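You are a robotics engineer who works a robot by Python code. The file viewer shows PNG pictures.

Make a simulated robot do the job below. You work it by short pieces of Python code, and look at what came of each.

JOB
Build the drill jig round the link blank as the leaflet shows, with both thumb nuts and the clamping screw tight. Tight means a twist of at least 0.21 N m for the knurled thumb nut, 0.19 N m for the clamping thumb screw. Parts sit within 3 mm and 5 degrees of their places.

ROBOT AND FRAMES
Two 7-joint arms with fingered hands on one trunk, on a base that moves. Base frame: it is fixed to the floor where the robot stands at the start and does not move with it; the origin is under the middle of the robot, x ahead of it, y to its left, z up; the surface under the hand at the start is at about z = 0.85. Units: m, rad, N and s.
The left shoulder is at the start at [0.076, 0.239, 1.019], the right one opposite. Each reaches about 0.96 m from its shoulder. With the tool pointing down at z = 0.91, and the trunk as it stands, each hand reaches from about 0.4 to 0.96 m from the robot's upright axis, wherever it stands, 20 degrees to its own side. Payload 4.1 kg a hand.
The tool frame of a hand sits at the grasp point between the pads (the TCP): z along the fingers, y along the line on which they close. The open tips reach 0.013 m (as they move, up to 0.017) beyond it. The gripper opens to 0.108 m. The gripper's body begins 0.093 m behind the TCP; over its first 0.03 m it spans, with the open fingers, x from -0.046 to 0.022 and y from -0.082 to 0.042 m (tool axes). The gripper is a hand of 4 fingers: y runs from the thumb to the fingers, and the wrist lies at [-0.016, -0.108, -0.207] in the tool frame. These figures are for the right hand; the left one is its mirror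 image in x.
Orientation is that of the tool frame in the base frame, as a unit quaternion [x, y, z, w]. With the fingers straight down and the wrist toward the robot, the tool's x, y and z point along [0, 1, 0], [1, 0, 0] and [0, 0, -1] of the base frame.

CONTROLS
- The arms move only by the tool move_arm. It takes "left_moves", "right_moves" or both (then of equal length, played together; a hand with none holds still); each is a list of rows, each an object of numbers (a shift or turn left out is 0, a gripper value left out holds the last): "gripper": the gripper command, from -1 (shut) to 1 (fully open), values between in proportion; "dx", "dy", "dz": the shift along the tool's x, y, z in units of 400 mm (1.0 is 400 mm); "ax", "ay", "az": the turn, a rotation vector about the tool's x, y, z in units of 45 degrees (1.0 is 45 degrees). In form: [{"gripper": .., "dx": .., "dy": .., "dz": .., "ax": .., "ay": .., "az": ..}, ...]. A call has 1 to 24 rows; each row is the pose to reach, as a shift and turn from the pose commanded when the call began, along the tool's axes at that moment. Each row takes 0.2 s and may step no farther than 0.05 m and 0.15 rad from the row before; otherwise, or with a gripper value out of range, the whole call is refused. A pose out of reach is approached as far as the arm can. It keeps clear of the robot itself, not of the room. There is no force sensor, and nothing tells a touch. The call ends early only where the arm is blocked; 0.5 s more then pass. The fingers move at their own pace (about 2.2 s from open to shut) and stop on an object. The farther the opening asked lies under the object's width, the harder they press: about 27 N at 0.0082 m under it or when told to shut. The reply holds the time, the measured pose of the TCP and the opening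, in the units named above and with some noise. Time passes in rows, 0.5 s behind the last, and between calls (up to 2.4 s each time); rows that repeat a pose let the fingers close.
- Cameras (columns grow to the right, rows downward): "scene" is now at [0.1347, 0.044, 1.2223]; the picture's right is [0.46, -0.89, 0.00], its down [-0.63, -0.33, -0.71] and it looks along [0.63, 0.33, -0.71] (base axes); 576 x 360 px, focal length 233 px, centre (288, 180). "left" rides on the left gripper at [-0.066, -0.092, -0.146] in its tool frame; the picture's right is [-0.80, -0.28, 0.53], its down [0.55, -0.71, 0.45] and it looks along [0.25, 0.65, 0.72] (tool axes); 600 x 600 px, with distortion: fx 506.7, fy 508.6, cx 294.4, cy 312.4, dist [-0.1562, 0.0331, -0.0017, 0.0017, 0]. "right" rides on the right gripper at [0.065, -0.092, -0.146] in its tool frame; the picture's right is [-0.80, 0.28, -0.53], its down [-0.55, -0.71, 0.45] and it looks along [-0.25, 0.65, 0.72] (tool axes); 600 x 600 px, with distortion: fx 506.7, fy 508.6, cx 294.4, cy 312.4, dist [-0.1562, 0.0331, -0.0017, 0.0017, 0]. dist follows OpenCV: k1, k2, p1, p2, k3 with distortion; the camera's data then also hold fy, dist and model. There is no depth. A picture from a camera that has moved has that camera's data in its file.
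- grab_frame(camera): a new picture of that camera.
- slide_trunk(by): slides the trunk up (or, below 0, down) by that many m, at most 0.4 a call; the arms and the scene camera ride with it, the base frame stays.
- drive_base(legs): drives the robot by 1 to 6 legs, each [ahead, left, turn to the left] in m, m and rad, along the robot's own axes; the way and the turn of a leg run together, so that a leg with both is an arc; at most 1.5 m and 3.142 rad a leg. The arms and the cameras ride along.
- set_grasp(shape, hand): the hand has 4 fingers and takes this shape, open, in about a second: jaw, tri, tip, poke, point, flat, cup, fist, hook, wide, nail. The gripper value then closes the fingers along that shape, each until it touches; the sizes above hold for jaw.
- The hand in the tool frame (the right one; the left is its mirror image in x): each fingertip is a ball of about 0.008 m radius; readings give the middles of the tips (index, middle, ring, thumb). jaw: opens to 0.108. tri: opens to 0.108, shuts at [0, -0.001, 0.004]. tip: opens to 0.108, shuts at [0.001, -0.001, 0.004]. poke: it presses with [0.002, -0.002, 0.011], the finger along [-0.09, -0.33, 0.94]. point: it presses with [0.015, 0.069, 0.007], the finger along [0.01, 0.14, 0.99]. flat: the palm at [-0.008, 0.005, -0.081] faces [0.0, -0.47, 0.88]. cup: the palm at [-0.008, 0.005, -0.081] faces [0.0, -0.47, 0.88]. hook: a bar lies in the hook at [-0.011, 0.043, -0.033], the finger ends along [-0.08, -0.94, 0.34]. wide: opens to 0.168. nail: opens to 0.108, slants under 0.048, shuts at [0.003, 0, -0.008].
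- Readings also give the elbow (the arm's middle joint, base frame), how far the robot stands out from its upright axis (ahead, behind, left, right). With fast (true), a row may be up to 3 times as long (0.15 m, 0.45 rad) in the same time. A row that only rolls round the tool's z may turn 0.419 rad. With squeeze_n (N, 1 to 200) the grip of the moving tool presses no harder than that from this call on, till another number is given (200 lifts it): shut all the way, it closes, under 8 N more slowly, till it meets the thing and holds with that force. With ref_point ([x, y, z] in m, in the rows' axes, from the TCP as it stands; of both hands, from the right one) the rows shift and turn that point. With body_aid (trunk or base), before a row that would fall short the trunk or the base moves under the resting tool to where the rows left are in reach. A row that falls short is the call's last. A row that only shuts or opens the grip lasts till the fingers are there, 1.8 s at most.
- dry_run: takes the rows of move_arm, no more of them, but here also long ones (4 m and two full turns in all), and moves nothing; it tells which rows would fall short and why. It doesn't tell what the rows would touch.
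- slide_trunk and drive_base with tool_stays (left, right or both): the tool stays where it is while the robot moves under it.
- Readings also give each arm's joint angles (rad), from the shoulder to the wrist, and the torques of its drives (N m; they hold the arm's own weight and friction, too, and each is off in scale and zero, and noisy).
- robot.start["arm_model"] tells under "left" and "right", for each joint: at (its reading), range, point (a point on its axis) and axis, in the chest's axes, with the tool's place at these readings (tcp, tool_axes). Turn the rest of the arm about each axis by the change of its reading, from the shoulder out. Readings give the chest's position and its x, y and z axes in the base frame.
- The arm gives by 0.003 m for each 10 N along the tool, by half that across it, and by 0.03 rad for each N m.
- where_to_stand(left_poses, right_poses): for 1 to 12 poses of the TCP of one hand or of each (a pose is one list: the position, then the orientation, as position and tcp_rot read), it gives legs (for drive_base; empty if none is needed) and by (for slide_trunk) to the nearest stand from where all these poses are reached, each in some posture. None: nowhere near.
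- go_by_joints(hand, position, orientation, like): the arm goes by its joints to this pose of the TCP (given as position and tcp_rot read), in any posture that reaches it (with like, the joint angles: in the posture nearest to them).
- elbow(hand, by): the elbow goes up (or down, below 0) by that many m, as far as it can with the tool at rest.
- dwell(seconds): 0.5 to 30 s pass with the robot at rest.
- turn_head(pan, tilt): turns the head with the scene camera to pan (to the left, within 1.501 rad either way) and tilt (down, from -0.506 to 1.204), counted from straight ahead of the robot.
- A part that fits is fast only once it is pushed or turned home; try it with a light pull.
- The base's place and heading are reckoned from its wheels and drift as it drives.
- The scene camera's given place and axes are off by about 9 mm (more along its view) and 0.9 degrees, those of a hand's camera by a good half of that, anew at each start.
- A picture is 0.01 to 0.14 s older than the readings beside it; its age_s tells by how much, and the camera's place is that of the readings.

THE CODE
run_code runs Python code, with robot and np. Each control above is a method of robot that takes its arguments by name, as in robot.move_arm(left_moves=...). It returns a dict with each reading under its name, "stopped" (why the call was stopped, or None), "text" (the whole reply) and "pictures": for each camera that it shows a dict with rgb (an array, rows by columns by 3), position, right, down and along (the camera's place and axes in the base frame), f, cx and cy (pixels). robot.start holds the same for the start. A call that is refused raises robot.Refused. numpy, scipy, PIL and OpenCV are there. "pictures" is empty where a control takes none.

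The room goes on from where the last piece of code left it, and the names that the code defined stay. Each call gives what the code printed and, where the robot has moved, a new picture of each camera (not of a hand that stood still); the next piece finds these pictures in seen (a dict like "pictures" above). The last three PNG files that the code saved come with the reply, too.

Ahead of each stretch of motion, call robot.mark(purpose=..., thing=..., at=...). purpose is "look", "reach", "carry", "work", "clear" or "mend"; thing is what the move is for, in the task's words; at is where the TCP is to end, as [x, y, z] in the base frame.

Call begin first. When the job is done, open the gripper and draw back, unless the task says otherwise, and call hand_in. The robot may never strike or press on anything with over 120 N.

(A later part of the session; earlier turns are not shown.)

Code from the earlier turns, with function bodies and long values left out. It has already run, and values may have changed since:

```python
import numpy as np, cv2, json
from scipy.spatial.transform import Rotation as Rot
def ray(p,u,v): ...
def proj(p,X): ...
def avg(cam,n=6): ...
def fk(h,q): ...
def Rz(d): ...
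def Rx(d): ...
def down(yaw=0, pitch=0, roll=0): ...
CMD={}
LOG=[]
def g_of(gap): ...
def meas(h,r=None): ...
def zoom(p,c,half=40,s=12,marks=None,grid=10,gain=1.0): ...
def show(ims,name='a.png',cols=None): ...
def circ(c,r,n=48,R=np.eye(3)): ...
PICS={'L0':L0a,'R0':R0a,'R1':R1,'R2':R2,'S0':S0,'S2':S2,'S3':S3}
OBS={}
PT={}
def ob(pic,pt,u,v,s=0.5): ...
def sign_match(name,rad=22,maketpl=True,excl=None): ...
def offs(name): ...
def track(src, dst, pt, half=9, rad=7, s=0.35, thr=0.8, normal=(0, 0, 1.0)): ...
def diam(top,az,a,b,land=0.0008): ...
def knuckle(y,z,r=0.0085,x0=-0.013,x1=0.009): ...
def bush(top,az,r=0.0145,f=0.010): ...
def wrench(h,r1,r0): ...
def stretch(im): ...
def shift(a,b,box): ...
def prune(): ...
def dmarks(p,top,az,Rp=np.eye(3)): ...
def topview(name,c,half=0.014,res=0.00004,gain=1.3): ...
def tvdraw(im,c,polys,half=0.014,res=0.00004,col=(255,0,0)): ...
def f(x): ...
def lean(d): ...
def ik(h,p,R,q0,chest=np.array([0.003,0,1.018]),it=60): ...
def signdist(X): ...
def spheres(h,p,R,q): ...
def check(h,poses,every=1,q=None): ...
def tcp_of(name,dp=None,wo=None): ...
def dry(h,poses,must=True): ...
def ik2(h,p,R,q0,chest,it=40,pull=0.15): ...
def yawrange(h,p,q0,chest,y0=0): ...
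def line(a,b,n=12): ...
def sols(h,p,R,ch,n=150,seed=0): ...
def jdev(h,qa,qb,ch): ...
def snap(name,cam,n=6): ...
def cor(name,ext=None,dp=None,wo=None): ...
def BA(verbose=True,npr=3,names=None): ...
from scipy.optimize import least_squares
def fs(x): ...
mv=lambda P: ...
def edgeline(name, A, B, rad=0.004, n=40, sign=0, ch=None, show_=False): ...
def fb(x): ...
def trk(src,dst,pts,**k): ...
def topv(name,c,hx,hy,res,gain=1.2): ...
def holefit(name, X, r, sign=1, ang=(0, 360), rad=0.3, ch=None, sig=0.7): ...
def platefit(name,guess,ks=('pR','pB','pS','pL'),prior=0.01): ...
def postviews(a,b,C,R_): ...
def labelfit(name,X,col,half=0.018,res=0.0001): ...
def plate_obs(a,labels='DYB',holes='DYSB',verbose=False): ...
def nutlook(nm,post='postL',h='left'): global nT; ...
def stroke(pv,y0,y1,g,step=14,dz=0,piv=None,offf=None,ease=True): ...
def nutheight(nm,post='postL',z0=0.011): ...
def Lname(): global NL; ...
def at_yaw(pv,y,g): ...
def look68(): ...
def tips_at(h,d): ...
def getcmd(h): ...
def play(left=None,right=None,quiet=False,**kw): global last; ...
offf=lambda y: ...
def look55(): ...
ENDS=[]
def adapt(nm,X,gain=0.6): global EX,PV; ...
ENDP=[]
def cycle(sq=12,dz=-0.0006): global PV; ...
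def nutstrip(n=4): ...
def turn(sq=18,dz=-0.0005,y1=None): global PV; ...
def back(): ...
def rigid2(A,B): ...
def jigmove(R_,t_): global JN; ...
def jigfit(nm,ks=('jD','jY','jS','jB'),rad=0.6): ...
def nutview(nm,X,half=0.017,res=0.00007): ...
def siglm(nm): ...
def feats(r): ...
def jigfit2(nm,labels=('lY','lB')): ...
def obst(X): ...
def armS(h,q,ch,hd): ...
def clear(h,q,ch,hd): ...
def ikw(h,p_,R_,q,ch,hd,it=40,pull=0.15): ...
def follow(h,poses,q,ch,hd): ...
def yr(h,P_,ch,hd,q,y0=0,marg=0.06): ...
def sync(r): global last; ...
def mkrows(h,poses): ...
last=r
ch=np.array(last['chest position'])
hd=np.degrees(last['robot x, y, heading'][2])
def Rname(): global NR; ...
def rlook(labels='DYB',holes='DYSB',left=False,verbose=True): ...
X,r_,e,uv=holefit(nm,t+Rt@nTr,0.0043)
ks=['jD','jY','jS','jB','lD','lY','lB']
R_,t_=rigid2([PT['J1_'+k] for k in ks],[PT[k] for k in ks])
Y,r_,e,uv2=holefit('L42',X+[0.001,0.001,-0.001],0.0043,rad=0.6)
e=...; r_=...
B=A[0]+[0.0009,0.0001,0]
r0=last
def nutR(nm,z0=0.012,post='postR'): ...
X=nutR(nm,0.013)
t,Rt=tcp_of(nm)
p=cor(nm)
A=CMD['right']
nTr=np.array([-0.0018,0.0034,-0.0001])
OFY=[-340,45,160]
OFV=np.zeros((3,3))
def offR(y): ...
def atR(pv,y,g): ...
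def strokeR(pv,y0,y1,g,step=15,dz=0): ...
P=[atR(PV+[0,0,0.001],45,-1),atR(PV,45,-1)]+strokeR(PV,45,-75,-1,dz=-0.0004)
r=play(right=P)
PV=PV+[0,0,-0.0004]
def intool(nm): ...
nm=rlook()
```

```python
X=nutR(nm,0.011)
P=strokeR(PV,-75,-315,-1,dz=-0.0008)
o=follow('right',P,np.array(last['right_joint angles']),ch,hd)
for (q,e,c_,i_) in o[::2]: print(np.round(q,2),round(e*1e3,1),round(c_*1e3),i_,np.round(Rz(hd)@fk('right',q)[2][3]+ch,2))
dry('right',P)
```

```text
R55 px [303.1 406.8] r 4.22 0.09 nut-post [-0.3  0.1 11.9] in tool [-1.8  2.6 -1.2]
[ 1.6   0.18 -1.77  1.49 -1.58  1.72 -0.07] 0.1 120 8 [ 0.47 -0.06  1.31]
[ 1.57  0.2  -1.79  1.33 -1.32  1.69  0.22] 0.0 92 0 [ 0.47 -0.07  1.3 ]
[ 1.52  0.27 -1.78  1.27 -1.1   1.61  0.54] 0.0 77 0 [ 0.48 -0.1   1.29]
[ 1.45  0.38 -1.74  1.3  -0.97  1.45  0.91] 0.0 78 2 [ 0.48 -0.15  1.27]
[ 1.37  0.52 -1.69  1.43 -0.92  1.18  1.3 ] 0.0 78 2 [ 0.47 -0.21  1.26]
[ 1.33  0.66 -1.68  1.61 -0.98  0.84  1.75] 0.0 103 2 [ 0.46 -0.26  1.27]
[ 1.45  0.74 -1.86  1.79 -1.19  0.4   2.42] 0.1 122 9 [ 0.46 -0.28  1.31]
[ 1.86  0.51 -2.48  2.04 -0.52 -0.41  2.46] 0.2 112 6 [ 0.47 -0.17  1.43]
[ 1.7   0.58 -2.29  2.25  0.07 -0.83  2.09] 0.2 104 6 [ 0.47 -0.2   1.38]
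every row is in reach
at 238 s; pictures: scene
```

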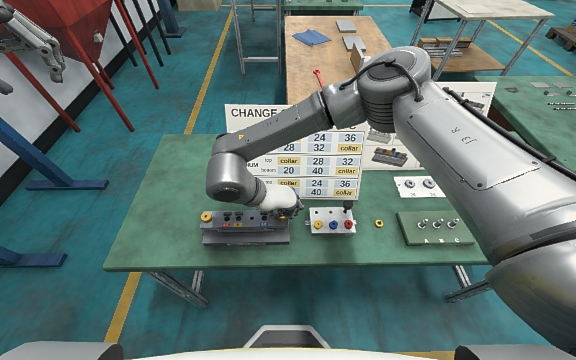

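```python
P=strokeR(PV,-75,-235,-1,dz=-0.0005);dry('right',P)
r=play(right=P);PV=PV+[0,0,-0.0005];print(r['right_elbow'],r['right_fingertips'])
nm=rlook();intool(nm)
P=strokeR(PV,-235,150,-1,step=20)
o=follow('right',P,np.array(last['right_joint angles']),ch,hd)
for (p_,R_,_),(q,e,c_,i_) in zip(P,o): print(round(np.degrees(np.arctan2(R_[1,1],R_[0,1]))),np.round(q,2),round(e*1e3,1),round(c_*1e3),i_,np.round(Rz(hd)@fk('right',q)[2][3]+ch,2))
dry('right',P,must=False)
```

```text
every row is in reach
right t 241.0 pos [0.4533 0.1164 0.945 ] err mm [-1.6  0.   1.1] rot err deg [0.1 0.1 0.3] gap 0.0243 
   q [1.22, 0.674, -1.515, 1.625, -1.147, 0.925, 1.88] tau [22.81, 9.16, 14.21, 0.36, 0.61, -0.7, 0.18] stopped None
[0.445, -0.2755, 1.2309] [[0.009, 0.0194, 0.0042], [-0.0087, 0.0217, 0.0044], [-0.0268, -0.0046, -0.0705], [0.0003, -0.0152, 0.0015]]
R56 0 ['lD'] rms 0.26 offs [ 4.3 -0.7 -0.4]
  px [302.9 405.3] in tool [-2.1  4.  -0.1] world dev [-0.1  0.7  0. ] r 4.27 0.06
135 [ 1.22  0.62 -1.51  1.55 -1.11  1.04  1.71] 0.0 95 2 [ 0.45 -0.26  1.23]
154 [ 1.26  0.53 -1.52  1.43 -1.07  1.26  1.42] 0.0 80 2 [ 0.46 -0.22  1.23]
173 [ 1.31  0.44 -1.55  1.34 -1.08  1.44  1.15] 0.0 74 2 [ 0.47 -0.19  1.23]
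-168 [ 1.37  0.36 -1.61  1.28 -1.11  1.57  0.9 ] 0.0 80 2 [ 0.47 -0.15  1.25]
-148 [ 1.44  0.29 -1.67  1.26 -1.16  1.66  0.65] 0.0 76 0 [ 0.48 -0.12  1.26]
-129 [ 1.51  0.23 -1.74  1.28 -1.24  1.7   0.41] 0.0 80 0 [ 0.48 -0.09  1.28]
-110 [ 1.58  0.19 -1.8   1.34 -1.33  1.69  0.19] 0.0 95 0 [ 0.47 -0.06  1.3 ]
-91 [ 1.65  0.17 -1.85  1.44 -1.44  1.64 -0.  ] 0.0 118 0 [ 0.47 -0.05  1.33]
-71 [ 1.72  0.16 -1.89  1.56 -1.57  1.57 -0.17] 0.0 116 8 [ 0.47 -0.04  1.35]
-52 [ 1.78  0.16 -1.92  1.69 -1.72  1.49 -0.32] 0.0 109 8 [ 0.46 -0.03  1.37]
-33 [ 1.82  0.18 -1.95  1.83 -1.89  1.39 -0.46] 0.0 105 8 [ 0.46 -0.03  1.39]
-14 [ 1.86  0.22 -1.99  1.95 -2.09  1.28 -0.6 ] 0.0 103 8 [ 0.46 -0.04  1.41]
6 [ 1.88  0.27 -2.03  2.05 -2.3   1.16 -0.75] 0.0 101 6 [ 0.46 -0.06  1.42]
25 [ 1.87  0.36 -2.06  2.12 -2.5   0.99 -0.94] 0.1 101 6 [ 0.47 -0.09  1.43]
44 [ 1.85  0.45 -2.08  2.13 -2.65  0.77 -1.19] 0.2 104 6 [ 0.47 -0.13  1.43]
63 [ 1.84  0.53 -2.1   2.08 -2.7   0.48 -1.49] 0.1 110 6 [ 0.47 -0.16  1.43]
83 [ 1.87  0.52 -2.16  1.97 -2.64  0.14 -1.83] 0.2 118 6 [ 0.46 -0.16  1.44]
102 [ 1.94  0.43 -2.26  1.84 -2.65 -0.19 -2.01] 0.2 120 9 [ 0.46 -0.12  1.46]
121 [ 1.99  0.32 -2.34  1.72 -2.72 -0.47 -2.15] 0.2 111 9 [ 0.45 -0.08  1.46]
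140 [ 2.01  0.22 -2.38  1.61 -2.8  -0.7  -2.29] 0.1 89 2 [ 0.45 -0.04  1.46]
150 [ 2.03  0.15 -2.41  1.56 -2.82 -0.81 -2.39] 0.1 82 2 [ 0.44 -0.01  1.45]
every row is in reach
at 241 s; pictures: scene, right
```

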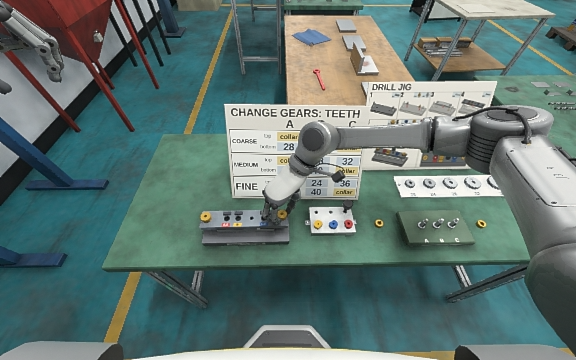

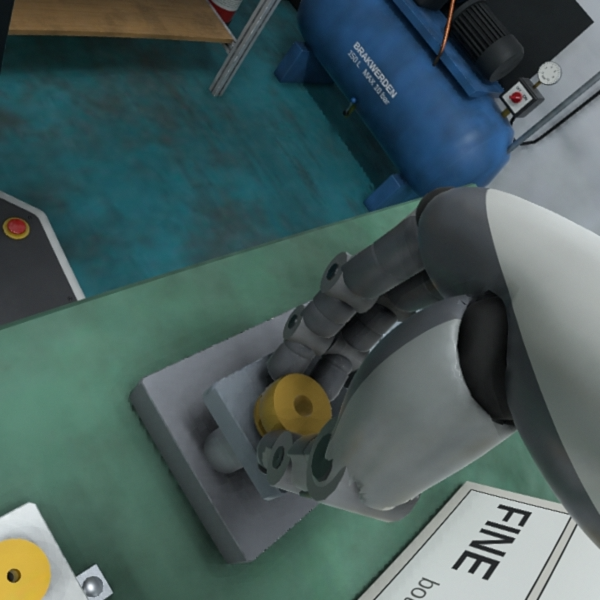

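```python
OBS.pop(('R56','lD'),None)
Y0,Y1=55,-245;go=g_of(0.042);PV=PV+[0,0,0.0005]
OFY=[-245,-75,55];OFV=np.array([[0.0005,0.0,0.001],[0,0,0],[0,0,0]])*1.0
def backR(y1=None):
    y1=Y1 if y1 is None else y1
    P=[atR(PV,y1,go)]+strokeR(PV,y1,Y0,go,step=22);dry_('right',P)
    r=play(right=P,quiet=True);return rlook()
def dry_(h,poses):
    idx=np.unique(np.linspace(0,len(poses)-1,min(24,len(poses))).round().astype(int))
    t=robot.dry_run(**{h+'_moves':mkrows(h,[poses[i] for i in idx])})['text'].split('\n')[0]
    if 'every row is in reach' not in t: raise RuntimeError(t)
nm=backR(-235);X=nutR(nm,0.011);print(last['right_joint angles'],last['right_elbow'])
```

```text
R57 0 ['lD', 'lY', 'lB', 'jD', 'jY', 'jS', 'jB'] rms 0.05 offs [2.3 0.1 2.1]
R57 px [302.4 406.5] r 4.26 0.06 nut-post [ 0.1 -0.3 10.8] in tool [-2.   3.2 -0. ]
[1.829, 0.52, -2.068, 2.122, -2.69, 0.634, -1.391] [0.4677, -0.1584, 1.4296]
at 245 s; pictures: scene, right
```

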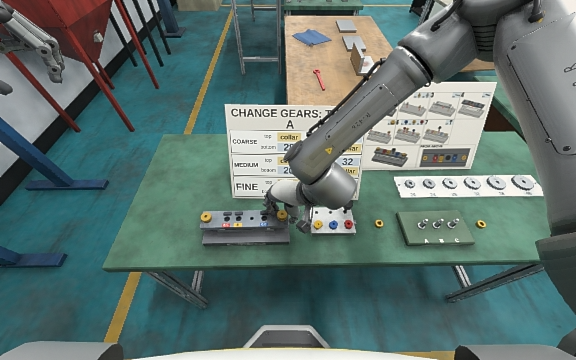

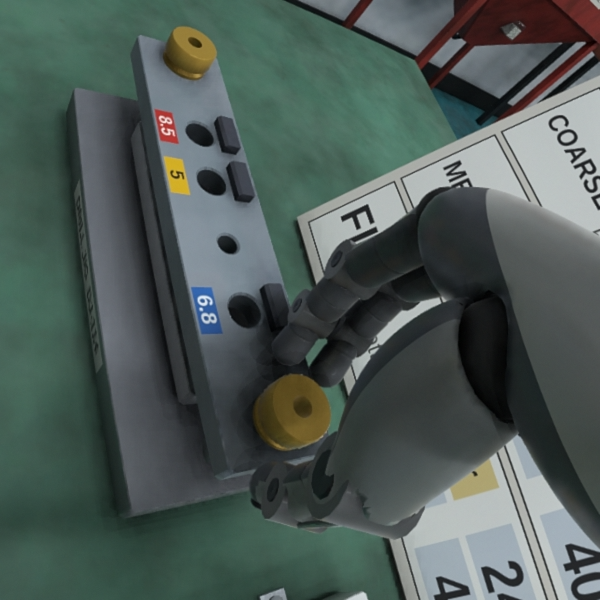

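```python
go=g_of(0.04);nTo=np.array([-0.001,0.001,-0.0001])
def backR(y1=None):
    y1=Y1 if y1 is None else y1
    Q=stroke(PV,y1,Y0,go,step=22,piv=nTo,offf=offR)
    Q[0]=((Q[0][0]+strokeR(PV,y1,Y0,go,step=22)[0][0])/2,Q[0][1],go);Q[-1]=atR(PV,Y0,go)
    P=[atR(PV,y1,go)]+Q;dry_('right',P)
    r=play(right=P,quiet=True);return rlook()
def turnR(sq=12,y1=None,step=16):
    global PV
    y1=Y1 if y1 is None else y1;dz=-0.00125*(Y0-y1)/360
    P=[atR(PV,Y0,-1)]+strokeR(PV,Y0,y1,-1,step=step,dz=dz);dry_('right',P)
    r=play(right=P,squeeze_n=sq,quiet=True);PV=PV+[0,0,dz]
    print('end: err',np.round((meas('right',r)[0]-CMD['right'][0])*1e3,1),'rot',np.round(np.degrees(Rot.from_matrix(meas('right',r)[1]@CMD['right'][1].T).as_rotvec()),1),'tau',r['right_joint torques'],'tips',np.round(np.array(r['right_fingertips'])[[0,1,3]]*1e3,1).tolist())
    ENDS.append(r);ENDP.append(avg('right',4))
def adaptR(nm,X,zt=-0.0013,gain=0.5):
    global PV
    t,Rt=tcp_of(nm);e=X-(t+Rt@np.array([nTr[0],nTr[1],zt]));PV=PV+[gain*e[0],gain*e[1],0.8*e[2]];print('   adapt',np.round(e*1e3,1))
ENDS=[];ENDP=[]
adaptR(nm,X)
for i in range(3):
    z0=X[2]-PT['postR'][2]
    turnR();nm=backR();X=nutR(nm,z0-0.001);adaptR(nm,X)
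    if X[2]-PT['postR'][2]>z0-0.0004: break
print(last['time_s'],last['right_joint angles'])
show([zoom(p,(295,415),83,3,gain=1.4,grid=0) for p in ENDP]+[zoom(PICS[nm],(295,415),83,3,gain=1.4,grid=0)])
```

```text
adapt [ 0.  -0.2 -1.3]
end: err [-0.8  1.   0.4] rot [-0.1  0.6 -0.3] tau [25.38, 10.75, 17.64, -0.52, 0.79, -1.52, 0.02] tips [[9.9, 17.7, 3.7], [-9.9, 21.1, 4.2], [0.0, -16.6, 3.5]]
Traceback (most recent call last):
  File "code167", line 23, in <module>
    turnR();nm=backR();X=nutR(nm,z0-0.001);adaptR(nm,X)
               ~~~~~^^
  File "code167", line 8, in backR
    r=play(right=P,quiet=True);return rlook()
  File "code131", line 10, in play
    r=robot.move_arm(**{h+'_moves':mkrows(h,s[i:i+m]) for h,s in seq.items()},**kw)
Refused: row 16 steps farther than a row can; nothing moved
at 249 s; pictures: scene, right
```

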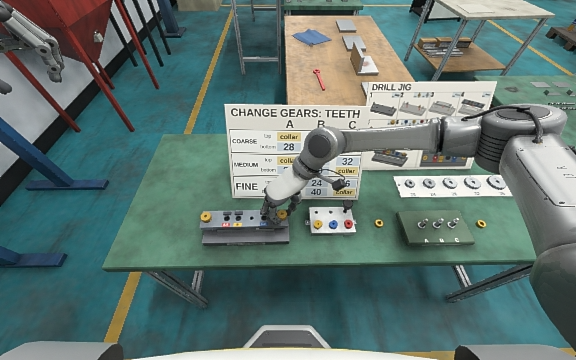

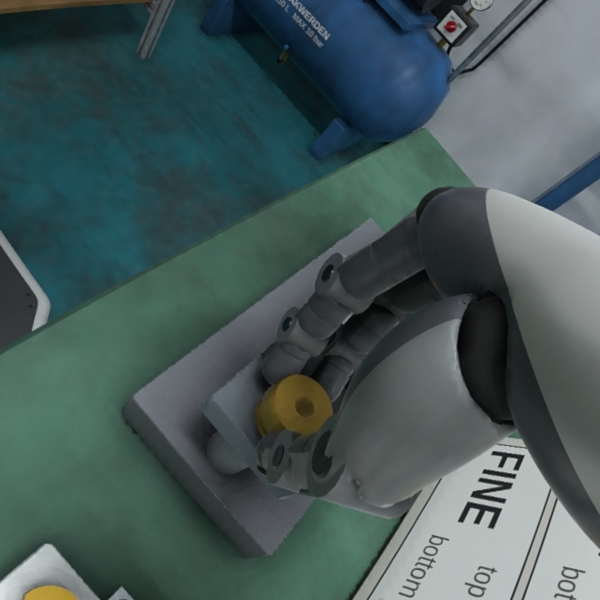

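```python
nm=rlook(labels='',holes='');intool(nm)
show([zoom(PICS[a],(295,400),83,5,gain=1.4,grid=0) for a in ('R56',nm)])
```

```text
code14:21: RuntimeWarning: overflow encountered in cast
  uv=proj(p,X).astype(np.float32);d=(X-p['position']);z=d@p['along'];bad=z/np.linalg.norm(d,axis=1)<0.55;uv[bad]=-100
R58 0 [] rms None offs [3.8 0.8 1.9]
  px [304.3 406.5] in tool [-2.7  3.7 -0.1] world dev [ 0.7  0.6 -0. ] r 4.25 0.1
at 249 s; pictures: a.png
```

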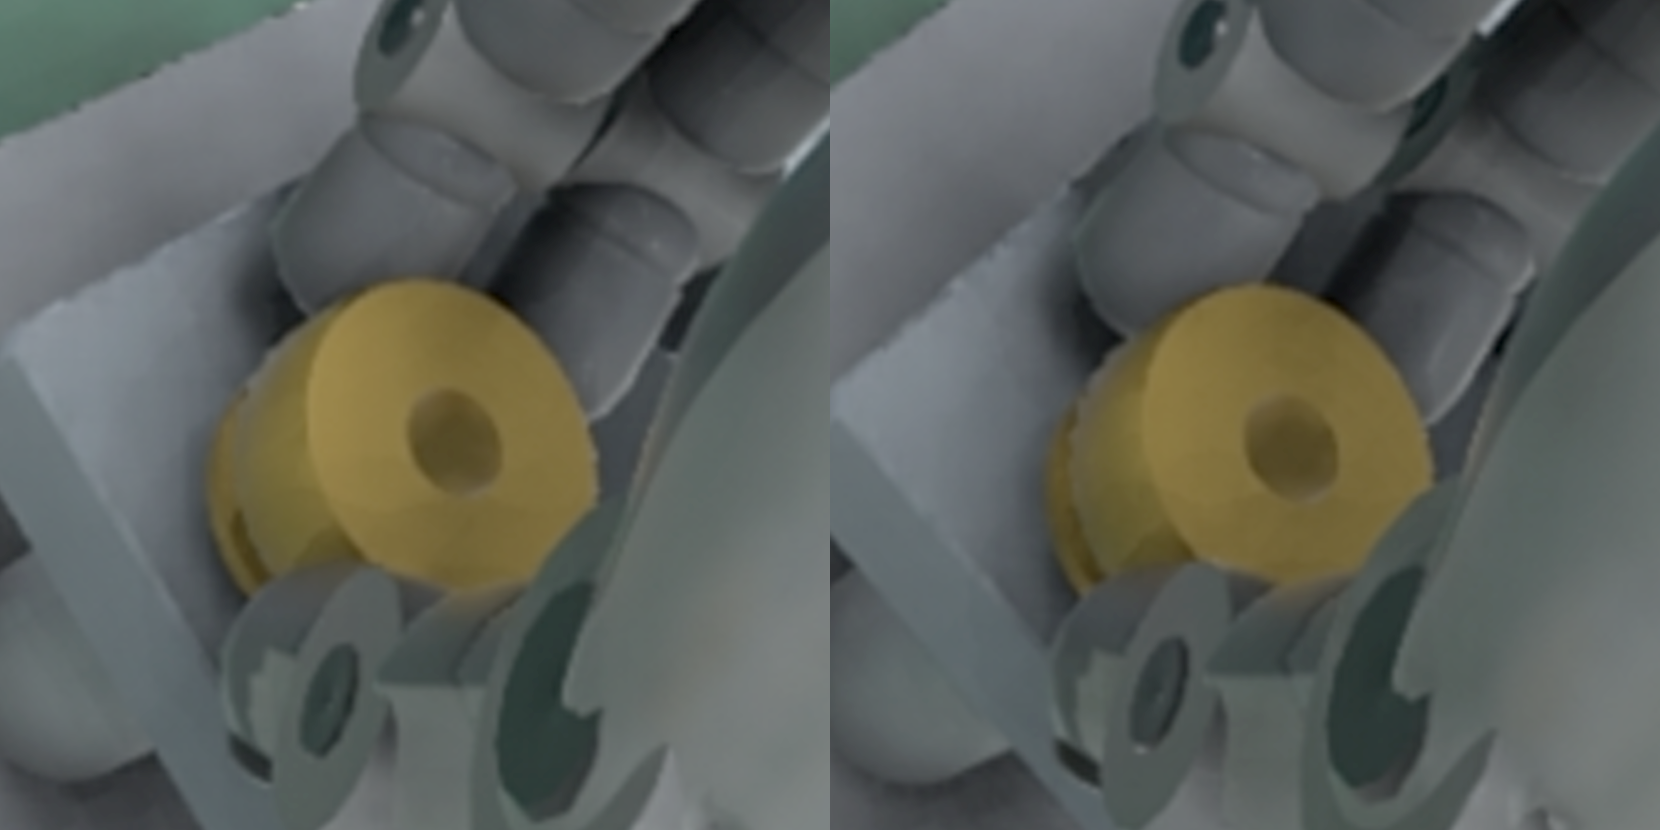

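```python
def backR(y1=None):
    y1=Y1 if y1 is None else y1
    Qa=stroke(PV,y1,Y0,go,step=22,piv=nTo,offf=offR);Qb=strokeR(PV,y1,Y0,go,step=22);n=len(Qa)
    w=np.clip(np.minimum(np.arange(1,n+1),np.arange(n-1,-1,-1))/4,0,1)
    P=[atR(PV,y1,go)]+[(a[0]*u+b[0]*(1-u),a[1],go) for a,b,u in zip(Qa,Qb,w)];dry_('right',P)
    r=play(right=P,quiet=True);return rlook()
z0=X[2]-PT['postR'][2];nm=backR();X=nutR(nm,z0-0.001);adaptR(nm,X)
for i in range(2):
    z0=X[2]-PT['postR'][2]
    turnR();nm=backR();X=nutR(nm,z0-0.001);adaptR(nm,X)
    if X[2]-PT['postR'][2]>z0-0.0004: break
print(last['time_s'],last['right_joint angles'])
show([zoom(p,(295,415),83,3,gain=1.4,grid=0) for p in ENDP]+[zoom(PICS[nm],(295,415),83,3,gain=1.4,grid=0)])
```

```text
R59 0 ['lD', 'lY', 'lB', 'jD', 'jY', 'jS', 'jB'] rms 0.07 offs [ 3.  -0.2  2.5]
R59 px [305.3 405.4] r 4.29 0.07 nut-post [ 0.  -0.1  9.7] in tool [-2.4  3.6 -1.3]
   adapt [ 0.6 -0.2  0. ]
end: err [-1.7  1.7 -1.1] rot [-0.3  0.4  0.4] tau [24.6, 10.6, 16.46, 0.1, 0.83, -0.97, 0.13] tips [[9.8, 18.3, 5.0], [-9.1, 19.9, 3.5], [0.0, -17.8, 2.6]]
R60 0 ['lD', 'lY', 'lB', 'jD', 'jY', 'jS', 'jB'] rms 0.04 offs [2.2 0.2 2. ]
R60 px [302.3 404.6] r 4.25 0.07 nut-post [ 0.  -0.1  8.8] in tool [-1.3  3.4 -0.9]
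   adapt [-0.4  0.3 -0.4]
end: err [-0.2  1.  -0.8] rot [-0.2  0.3 -0. ] tau [25.07, 9.24, 16.43, 0.51, 1.01, -0.99, 0.25] tips [[9.4, 19.0, 4.5], [-10.0, 20.2, 3.9], [-0.6, -16.5, 2.1]]
R61 0 ['lD', 'lY', 'lB', 'jD', 'jY', 'jS', 'jB'] rms 0.08 offs [2.7 0.1 1.3]
R61 px [303.6 405.7] r 4.27 0.07 nut-post [ 0.1 -0.2  7.8] in tool [-2.1  3.4 -0.6]
   adapt [ 0.3 -0.2 -0.7]
276.4 [1.827, 0.511, -2.079, 2.119, -2.709, 0.628, -1.367]
at 276 s; pictures: scene, right, a.png
```

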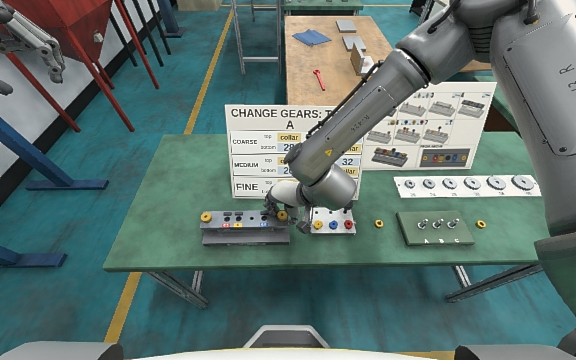

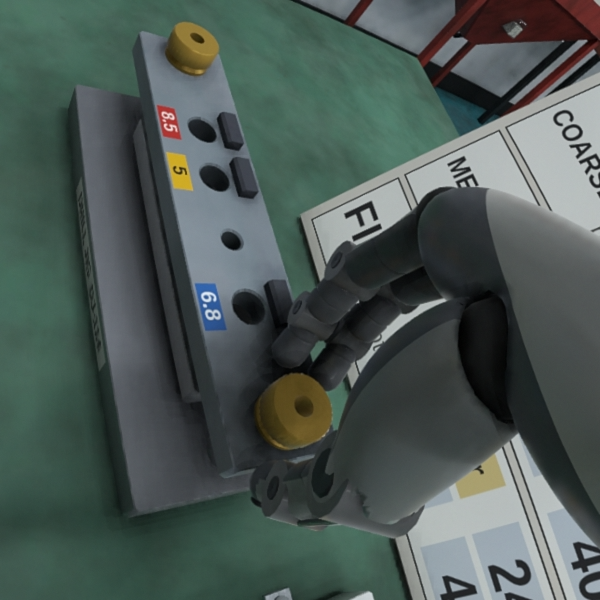

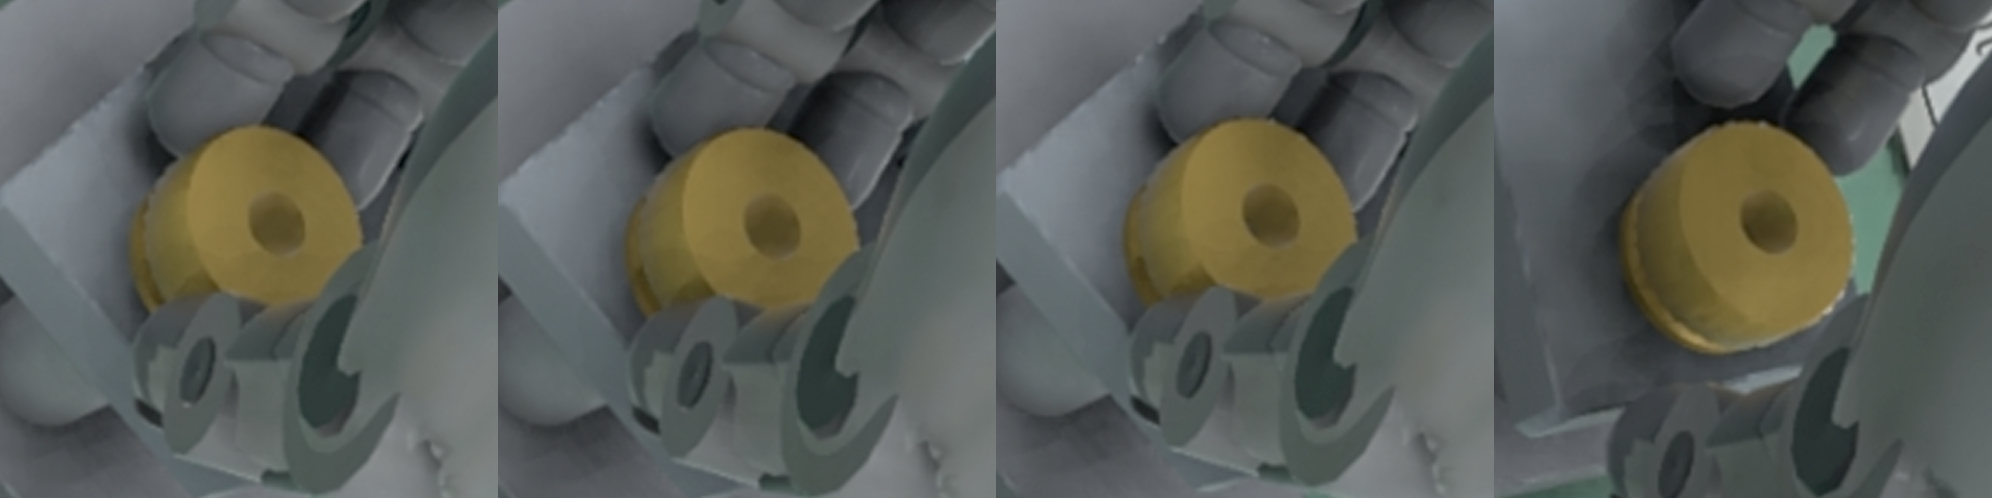

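```python
turnR()
show([zoom(p,(295,415),83,4,gain=1.4,grid=0) for p in ENDP[-3:]])
```

```text
end: err [-2.2  1.5  0.8] rot [0.1 0.2 0.4] tau [25.05, 11.98, 15.62, -1.13, 0.46, -0.96, -0.06] tips [[10.5, 17.4, 5.4], [-9.0, 20.2, 5.0], [0.0, -16.5, 2.3]]
at 282 s; pictures: scene, right, a.png
```

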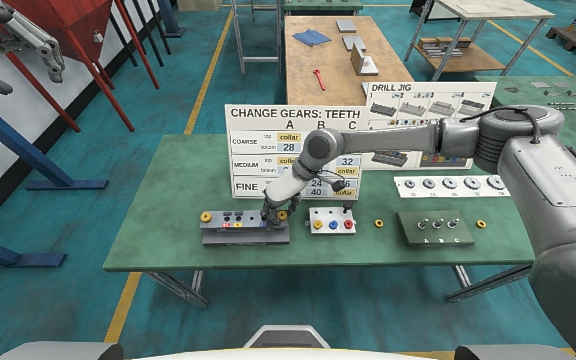

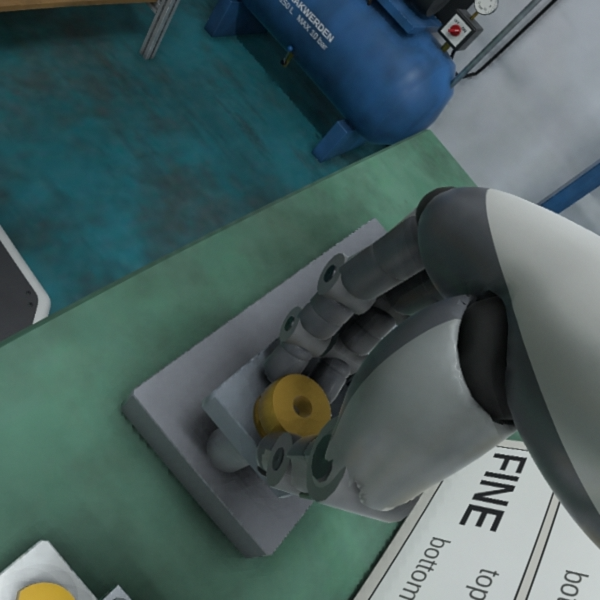

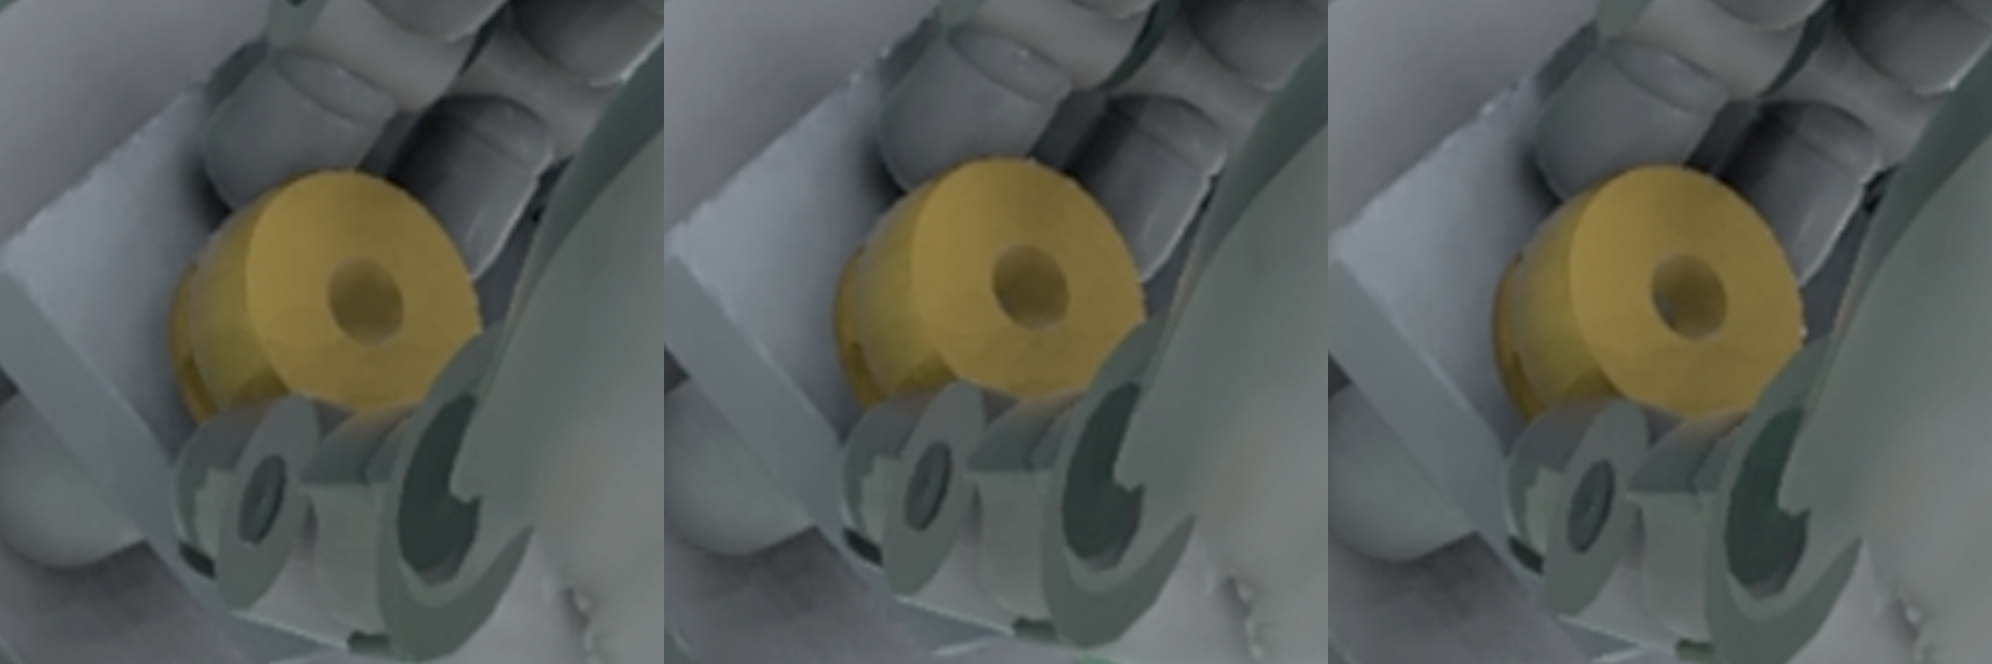

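```python
z0=X[2]-PT['postR'][2];nm=backR();X=nutR(nm,z0-0.001);adaptR(nm,X,zt=-0.0016)
STEP=[]
def stepR(y0,y1,dz=0,n=3,g=-1):
    global PV
    P=[atR(PV+[0,0,dz*(i+1)/n],y0+(y1-y0)*(i+1)/n,g) for i in range(n)];dry_('right',P)
    r=play(right=P,quiet=True);PV=PV+[0,0,dz];return note_(y1)
def note_(y):
    r=last;nm=Rname();snap(nm,'right',4);STEP.append(nm);tp=np.array(r['right_fingertips'])[[0,1,3]]*1e3
    print(y,nm,'err',np.round((meas('right',r)[0]-CMD['right'][0])*1e3,1),'rot',np.round(np.degrees(Rot.from_matrix(meas('right',r)[1]@CMD['right'][1].T).as_rotvec()),1),'tau',r['right_joint torques'][4:],'tips',np.round(tp,1).tolist());intool(nm);return tp
r=play(right=[atR(PV,Y0,-1)]*2,squeeze_n=27,quiet=True);tp0=note_(Y0)
y=Y0
for i in range(2):
    tp=stepR(y,y-35,-0.0001);y-=35
    if (tp[1,1]-tp[0,1])-(tp0[1,1]-tp0[0,1])>3: break
show([zoom(PICS[a],(295,405),83,4,gain=1.4,grid=0) for a in STEP[-3:]])
```

```text
R62 0 ['lD', 'lY', 'lB', 'jD', 'jY', 'jS', 'jB'] rms 0.08 offs [ 2.2 -0.1  1.2]
R62 px [302.6 405.2] r 4.25 0.06 nut-post [ 0.  -0.   6.8] in tool [-1.4  3.1 -1.1]
   adapt [-0.5 -0.  -0.5]
55 R63 err [ 0.3  1.1 -0.4] rot [-0.1  0.1 -0.2] tau [-0.17, -0.24, 0.19] tips [[8.8, 17.7, 4.3], [-10.6, 20.1, 3.3], [-0.2, -16.1, 2.4]]
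  px [305.3 406.2] in tool [-3.1  4.  -0.1] world dev [ 1.4 -0.2 -0. ] r 4.3 0.07
20 R64 err [0.2 0.3 0. ] rot [-0.2 -0.   0. ] tau [0.14, -0.32, 0.19] tips [[11.1, 14.1, 4.6], [-9.6, 17.7, 3.5], [-0.5, -14.3, 2.5]]
  px [306.2 406.3] in tool [-3.5  4.2 -0.1] world dev [ 1.4 -1.3  0. ] r 4.36 0.05
-15 R65 err [-0.4  2.  -0.5] rot [-0.3 -0.1 -0.1] tau [0.28, -0.34, 0.37] tips [[9.9, 13.6, 4.3], [-9.4, 17.8, 3.8], [-0.3, -13.3, 2.4]]
  px [306.  406.8] in tool [-3.5  4.  -0.1] world dev [ 0.1 -1.8 -0. ] r 4.3 0.06
at 291 s; pictures: scene, right, a.png
```

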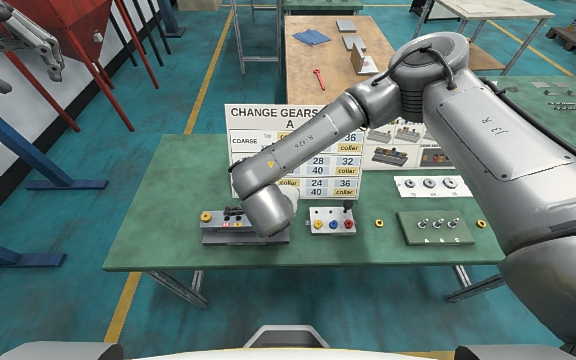

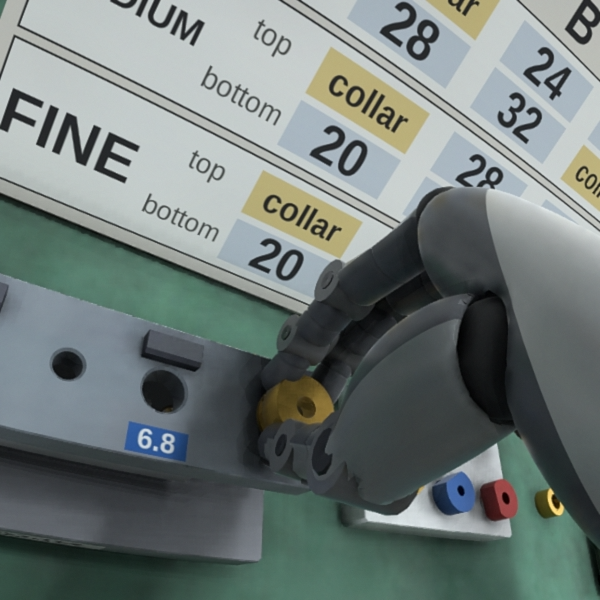

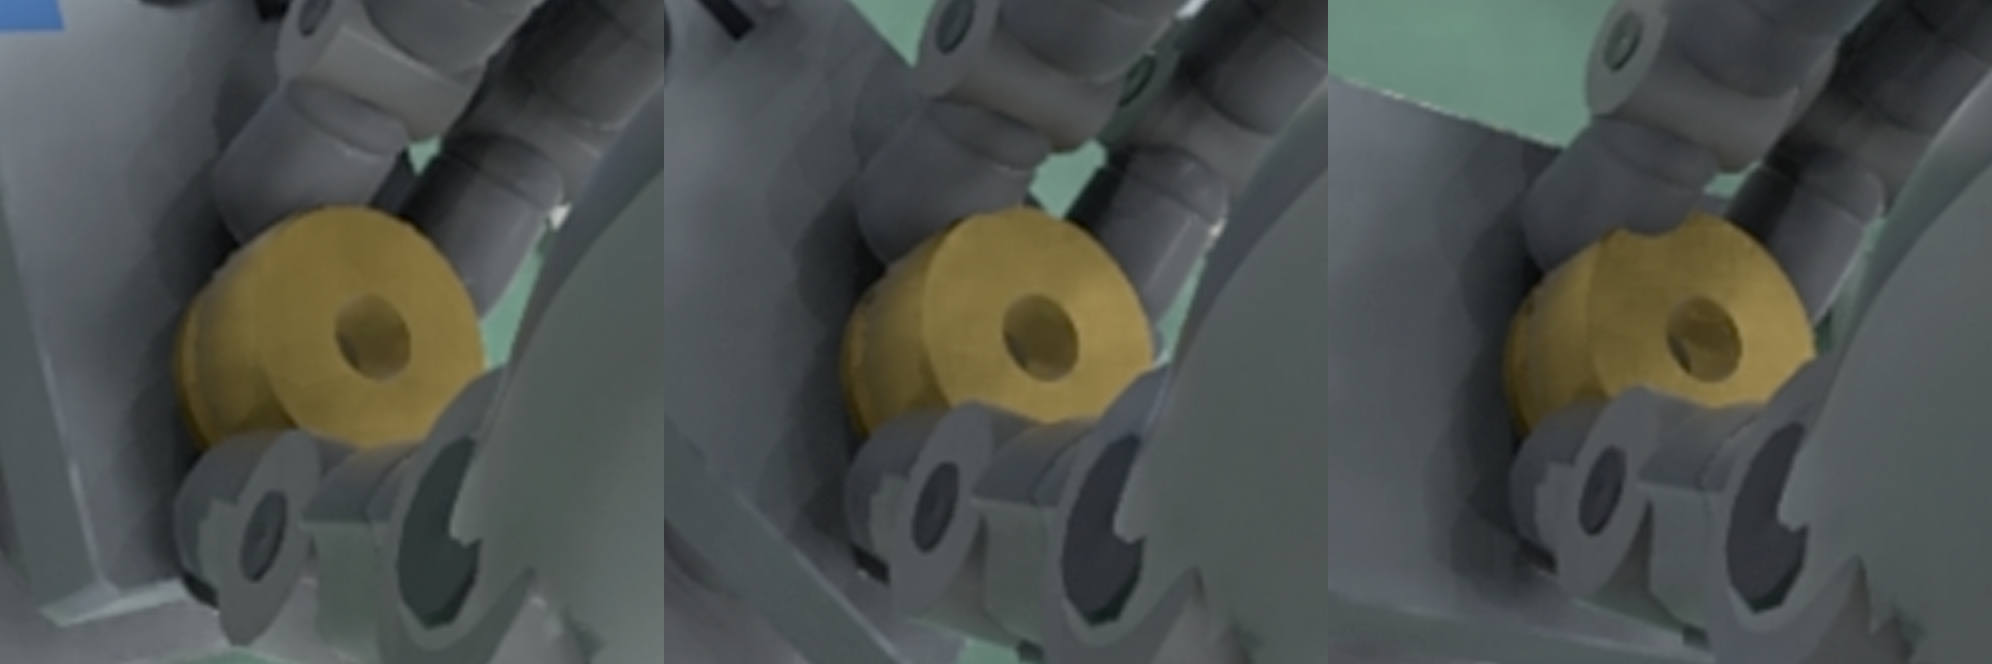

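```python
tp0=tp
for i in range(2):
    tp=stepR(y,y-30,-0.0001);y-=30
    lag=np.degrees(Rot.from_matrix(meas('right')[1]@CMD['right'][1].T).as_rotvec())[2]
    if (tp[1,1]-tp[0,1])-(tp0[1,1]-tp0[0,1])>2.5 or lag>0.45: break
show([zoom(PICS[a],(295,405),83,4,gain=1.4,grid=0) for a in STEP[-3:]])
```

```text
-45 R66 err [3.  3.4 0.8] rot [-0.3 -0.1  0.2] tau [1.68, 1.13, -0.2] tips [[8.8, 10.1, 2.9], [-8.7, 19.4, 4.2], [-0.3, -13.3, 2.4]]
  px [313.7 409.9] in tool [-7.1  4.6 -0.1] world dev [-2.8 -4.6  0. ] r 4.3 0.02
at 293 s; pictures: scene, right, a.png
```

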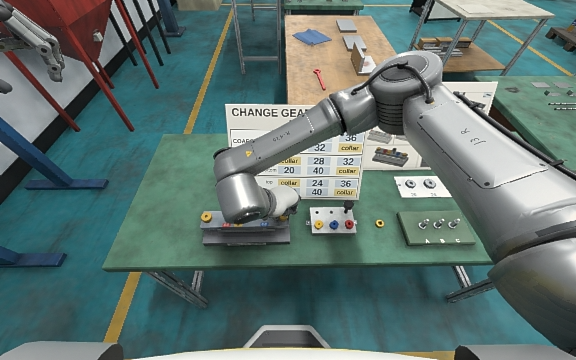

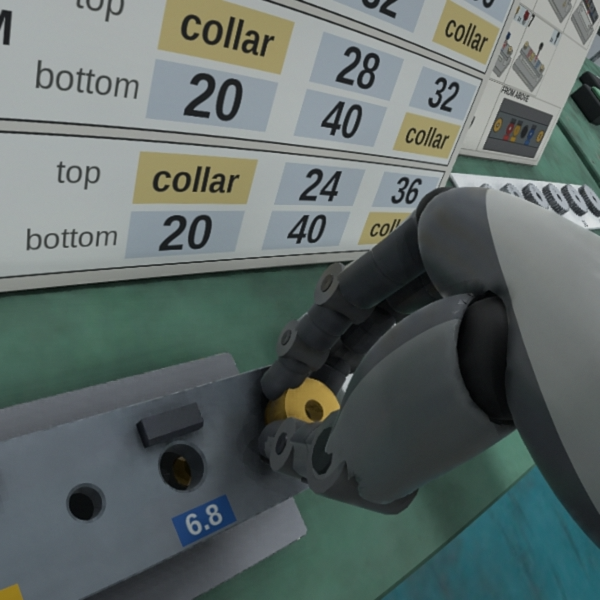

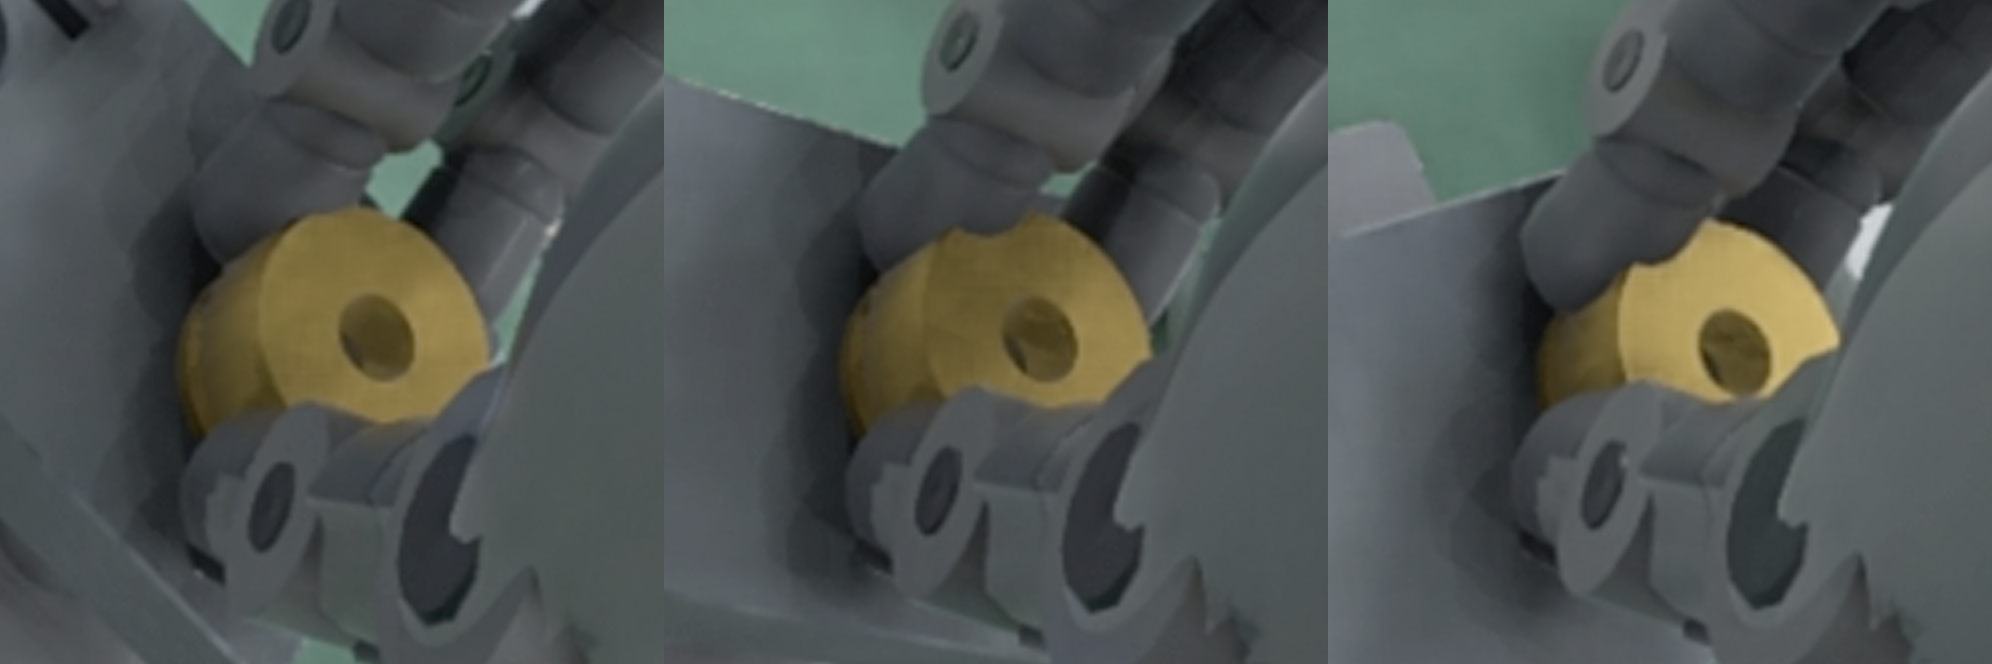

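```python
def gfeat(h,r):
    f_,Rf,pts,axs=fk(h,r[h+'_joint angles']);g_=np.array([0,0,-1.]);F=np.zeros((4,4+3+4))
    fa=pts[5]-pts[3]
    for i,j in enumerate((3,4,5,6)):
        F[i,0]=axs[j]@np.cross(f_-pts[j],g_);F[i,1:4]=[axs[j]@np.cross(Rf[:,k],g_) for k in range(3)];F[i,7+i]=1
    F[0,4]=axs[3]@np.cross(fa,g_);F[0,5]=axs[3]@np.cross(pts[4]-pts[3],g_);F[1,6]=axs[4]@np.cross(axs[5],g_)
    return F
rowsR=[L['r'] for L in LOG[:-1] if L['r']['time_s']>206]
Fm=np.vstack([gfeat('right',r) for r in rowsR]);yv=np.concatenate([r['right_joint torques'][3:] for r in rowsR]);wv=np.tile([1/0.6,1/0.25,1/0.25,1/0.12],len(rowsR))
thR=np.linalg.lstsq(Fm*wv[:,None],yv*wv,rcond=1e-4)[0];sdR=(yv-Fm@thR).reshape(-1,4).std(0);print(len(rowsR),sdR)
def twist(r,piv,h='right'):
    f_,Rf,pts,axs=fk(h,r[h+'_joint angles']);c_=f_+Rf@piv
    J=np.array([np.r_[np.cross(a,c_-p_),a] for a,p_ in zip(axs[3:],pts[3:])]);d=np.array(r[h+'_joint torques'][3:])-gfeat(h,r)@thR
    A_=np.vstack([J/sdR[:,None],np.diag([1/15,1/15,1/4,1/0.05,1/0.05,1/1.])]);F=np.linalg.lstsq(A_,np.r_[d/sdR,np.zeros(6)],rcond=None)[0]
    print('   F',F[:3].round(1),'Mz %.2f +- %.2f'%(F[5],np.sqrt(np.linalg.inv(A_.T@A_)[5,5])))
for a,pv_ in zip(STEP,[(-.003,.004),(-.0035,.004),(-.0035,.004),(-.007,.0046)]): twist(PICS[a]['r'],np.array([*pv_,0.004]))
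for a in STEP[1:]: print(sign_match(a,maketpl=False),plate_obs(a,'B','SB'))
BA(npr=3,names=[]);print(prune())
for a in ['R53','R54','R55','R57','R59','R60','R61','R62']+STEP[1:]:
    t,Rt=tcp_of(a);print(a,np.round(np.degrees(Rot.from_matrix(Rt@PICS[a]['cmd'][1].T).as_rotvec()),2),np.round(offs(a)*1e3,1))
```

```text
21 [0.4749 0.2005 0.187  0.107 ]
   F [-0.4 -1.8  1.5] Mz 0.03 +- 0.12
   F [-1.1 -0.8 -0.6] Mz -0.00 +- 0.12
   F [-1.5  0.9 -0.3] Mz -0.19 +- 0.13
   F [-4.6 -6.6 -0. ] Mz 0.16 +- 0.13
4 ['lB', 'jS', 'jB']
8 ['lB', 'jS', 'jB']
9 ['lB', 'jS', 'jB']
epoch 3 [-0.   0.1  0.7 -1.1  0.9 -0. ] sd [0.8 0.8 1.2 0.3 0.3 0.3]
R64 7 rms 0.11 dp [-0.9 -0.6  1.4  0.2  0.5  0.5] []
R65 11 rms 0.27 dp [ 0.4 -0.8 -1.1 -0.1 -0.2  0. ] [('sgbot1', [-1.3, 0.0])]
R66 12 rms 0.46 dp [ 0.2  0.7 -0.  -0.7  0.5 -0.4] [('sgbot1', [-2.2, 0.0])]
[('R66', 'sgbot1')]
R53 [-0.1   0.01 -0.31] [2.5 0.4 2.4]
R54 [ 0.02 -0.01 -0.26] [2.4 0.  2.8]
R55 [-0.11 -0.24 -0.1 ] [2.5 1.  2.2]
R57 [-0.2  -0.14  0.21] [2.3 0.1 2.2]
R59 [-0.07  0.17  0.13] [ 3.  -0.2  2.6]
R60 [-0.08 -0.18  0.32] [2.2 0.2 2.1]
R61 [-0.04  0.02  0.17] [2.7 0.1 1.4]
R62 [ 0.02  0.09 -0.19] [ 2.2 -0.2  1.3]
R64 [-0.18 -0.09 -0.02] [ 2.5 -0.9  1.3]
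R65 [-0.27 -0.18 -0.06] [ 2.1 -0.7  1. ]
R66 [-0.15 -0.14  0.08] [-0.4 -2.9  1. ]
at 293 s; pictures: none, as the robot has not moved
```

```python
A=CMD['right'];rb=last
r=play(right=[(A[0],A[1],go)]);twist(r,np.array([-0.007,0.0046,0.004]))
print(np.round(np.array(rb['right_joint torques'])-r['right_joint torques'],2))
def dwrench(h,r1,r0,piv):
    f_,Rf,pts,axs=fk(h,r1[h+'_joint angles']);c_=f_+Rf@piv
    J=np.array([np.r_[np.cross(a,c_-p_),a] for a,p_ in zip(axs,pts)]);d=np.array(r1[h+'_joint torques'])-r0[h+'_joint torques'];sd=np.array([1.1,1.0,1.0,0.6,0.28,0.28,0.14])
    A_=np.vstack([J/sd[:,None],np.diag([1/20,1/20,1/6,1/0.08,1/0.08,1/1.])]);F=np.linalg.lstsq(A_,np.r_[d/sd,np.zeros(6)],rcond=None)[0]
    print('   F',F[:3].round(1),'Mz %.2f +- %.2f'%(F[5],np.sqrt(np.linalg.inv(A_.T@A_)[5,5])),'res',np.round(d-J@F,2))
dwrench('right',rb,r,np.array([-0.0065,0.0036,0.004]))
nm=Rname();snap(nm,'right');print(sign_match(nm,maketpl=False));OBS.pop((nm,'sgbot1'),None);print(plate_obs(nm,'B','SB',1))
def relrot(a,b):
    # turn of the hand camera from picture a to b, by the sign's landmarks and the plate's only
    ks=[k for (x,k) in OBS if x==a and (b,k) in OBS and k in PT and k!='sgbot1'];out=[]
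    for nm_ in (a,b):
        def f_(x): return np.concatenate([(proj(cor(nm_,dp=x),PT[k]).ravel()-OBS[(nm_,k)][:2])/0.15 for k in ks]+[x/0.01])
        x=least_squares(f_,np.zeros(6),x_scale=0.001).x;out.append(tcp_of(nm_,dp=x))
    print(a,'->',b,len(ks),'shift',np.round((out[1][0]-out[0][0])*1e3,1),'turn',np.round(np.degrees(Rot.from_matrix(out[1][1]@out[0][1].T).as_rotvec()),2))
relrot('R66',nm);BA(npr=2,names=[]);X=nutR(nm,0.0065)
```

```text
right t 294.2 pos [0.4532 0.1243 0.9392] err mm [-0.   0.6  1.4] rot err deg [0.1 0.1 0. ] gap 0.0407 
   q [1.543, 0.251, -1.686, 1.773, -1.997, 1.749, -0.459] tau [19.91, 6.99, 11.03, -0.17, 0.33, -0.24, 0.1] stopped None
   F [-1.2  1.   0.2] Mz 0.12 +- 0.13
[-2.53  1.12 -3.21  1.15  1.35  1.37 -0.3 ]
   F [-3.4 -7.9 -1.3] Mz 0.02 +- 0.17 res [-0.17 -0.29 -0.   -0.1  -0.01  0.04 -0.  ]
10
R67 S [-0.2  0.2  0. ] 5.15 0.03
R67 B [-0.2  0.1  0. ] 8.16 0.01
['lB', 'jS', 'jB']
R66 -> R67 11 shift [-2.6 -2.2  0.6] turn [ 0.32  0.37 -0.1 ]
epoch 3 [ 0.   0.1  0.7 -1.   0.9 -0.1] sd [0.8 0.8 1.2 0.3 0.3 0.3]
R66 11 rms 0.12 dp [ 0.2  1.   0.1 -0.7  0.6 -0.5] []
R67 12 rms 0.07 dp [-0.  -1.1 -0.9 -0.1 -0.1  0.6] []
R67 px [306.2 405.6] r 4.27 0.04 nut-post [-0.3 -0.1  7.1] in tool [-2.8  3.5 -1.4]
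at 294 s; pictures: scene, right
```

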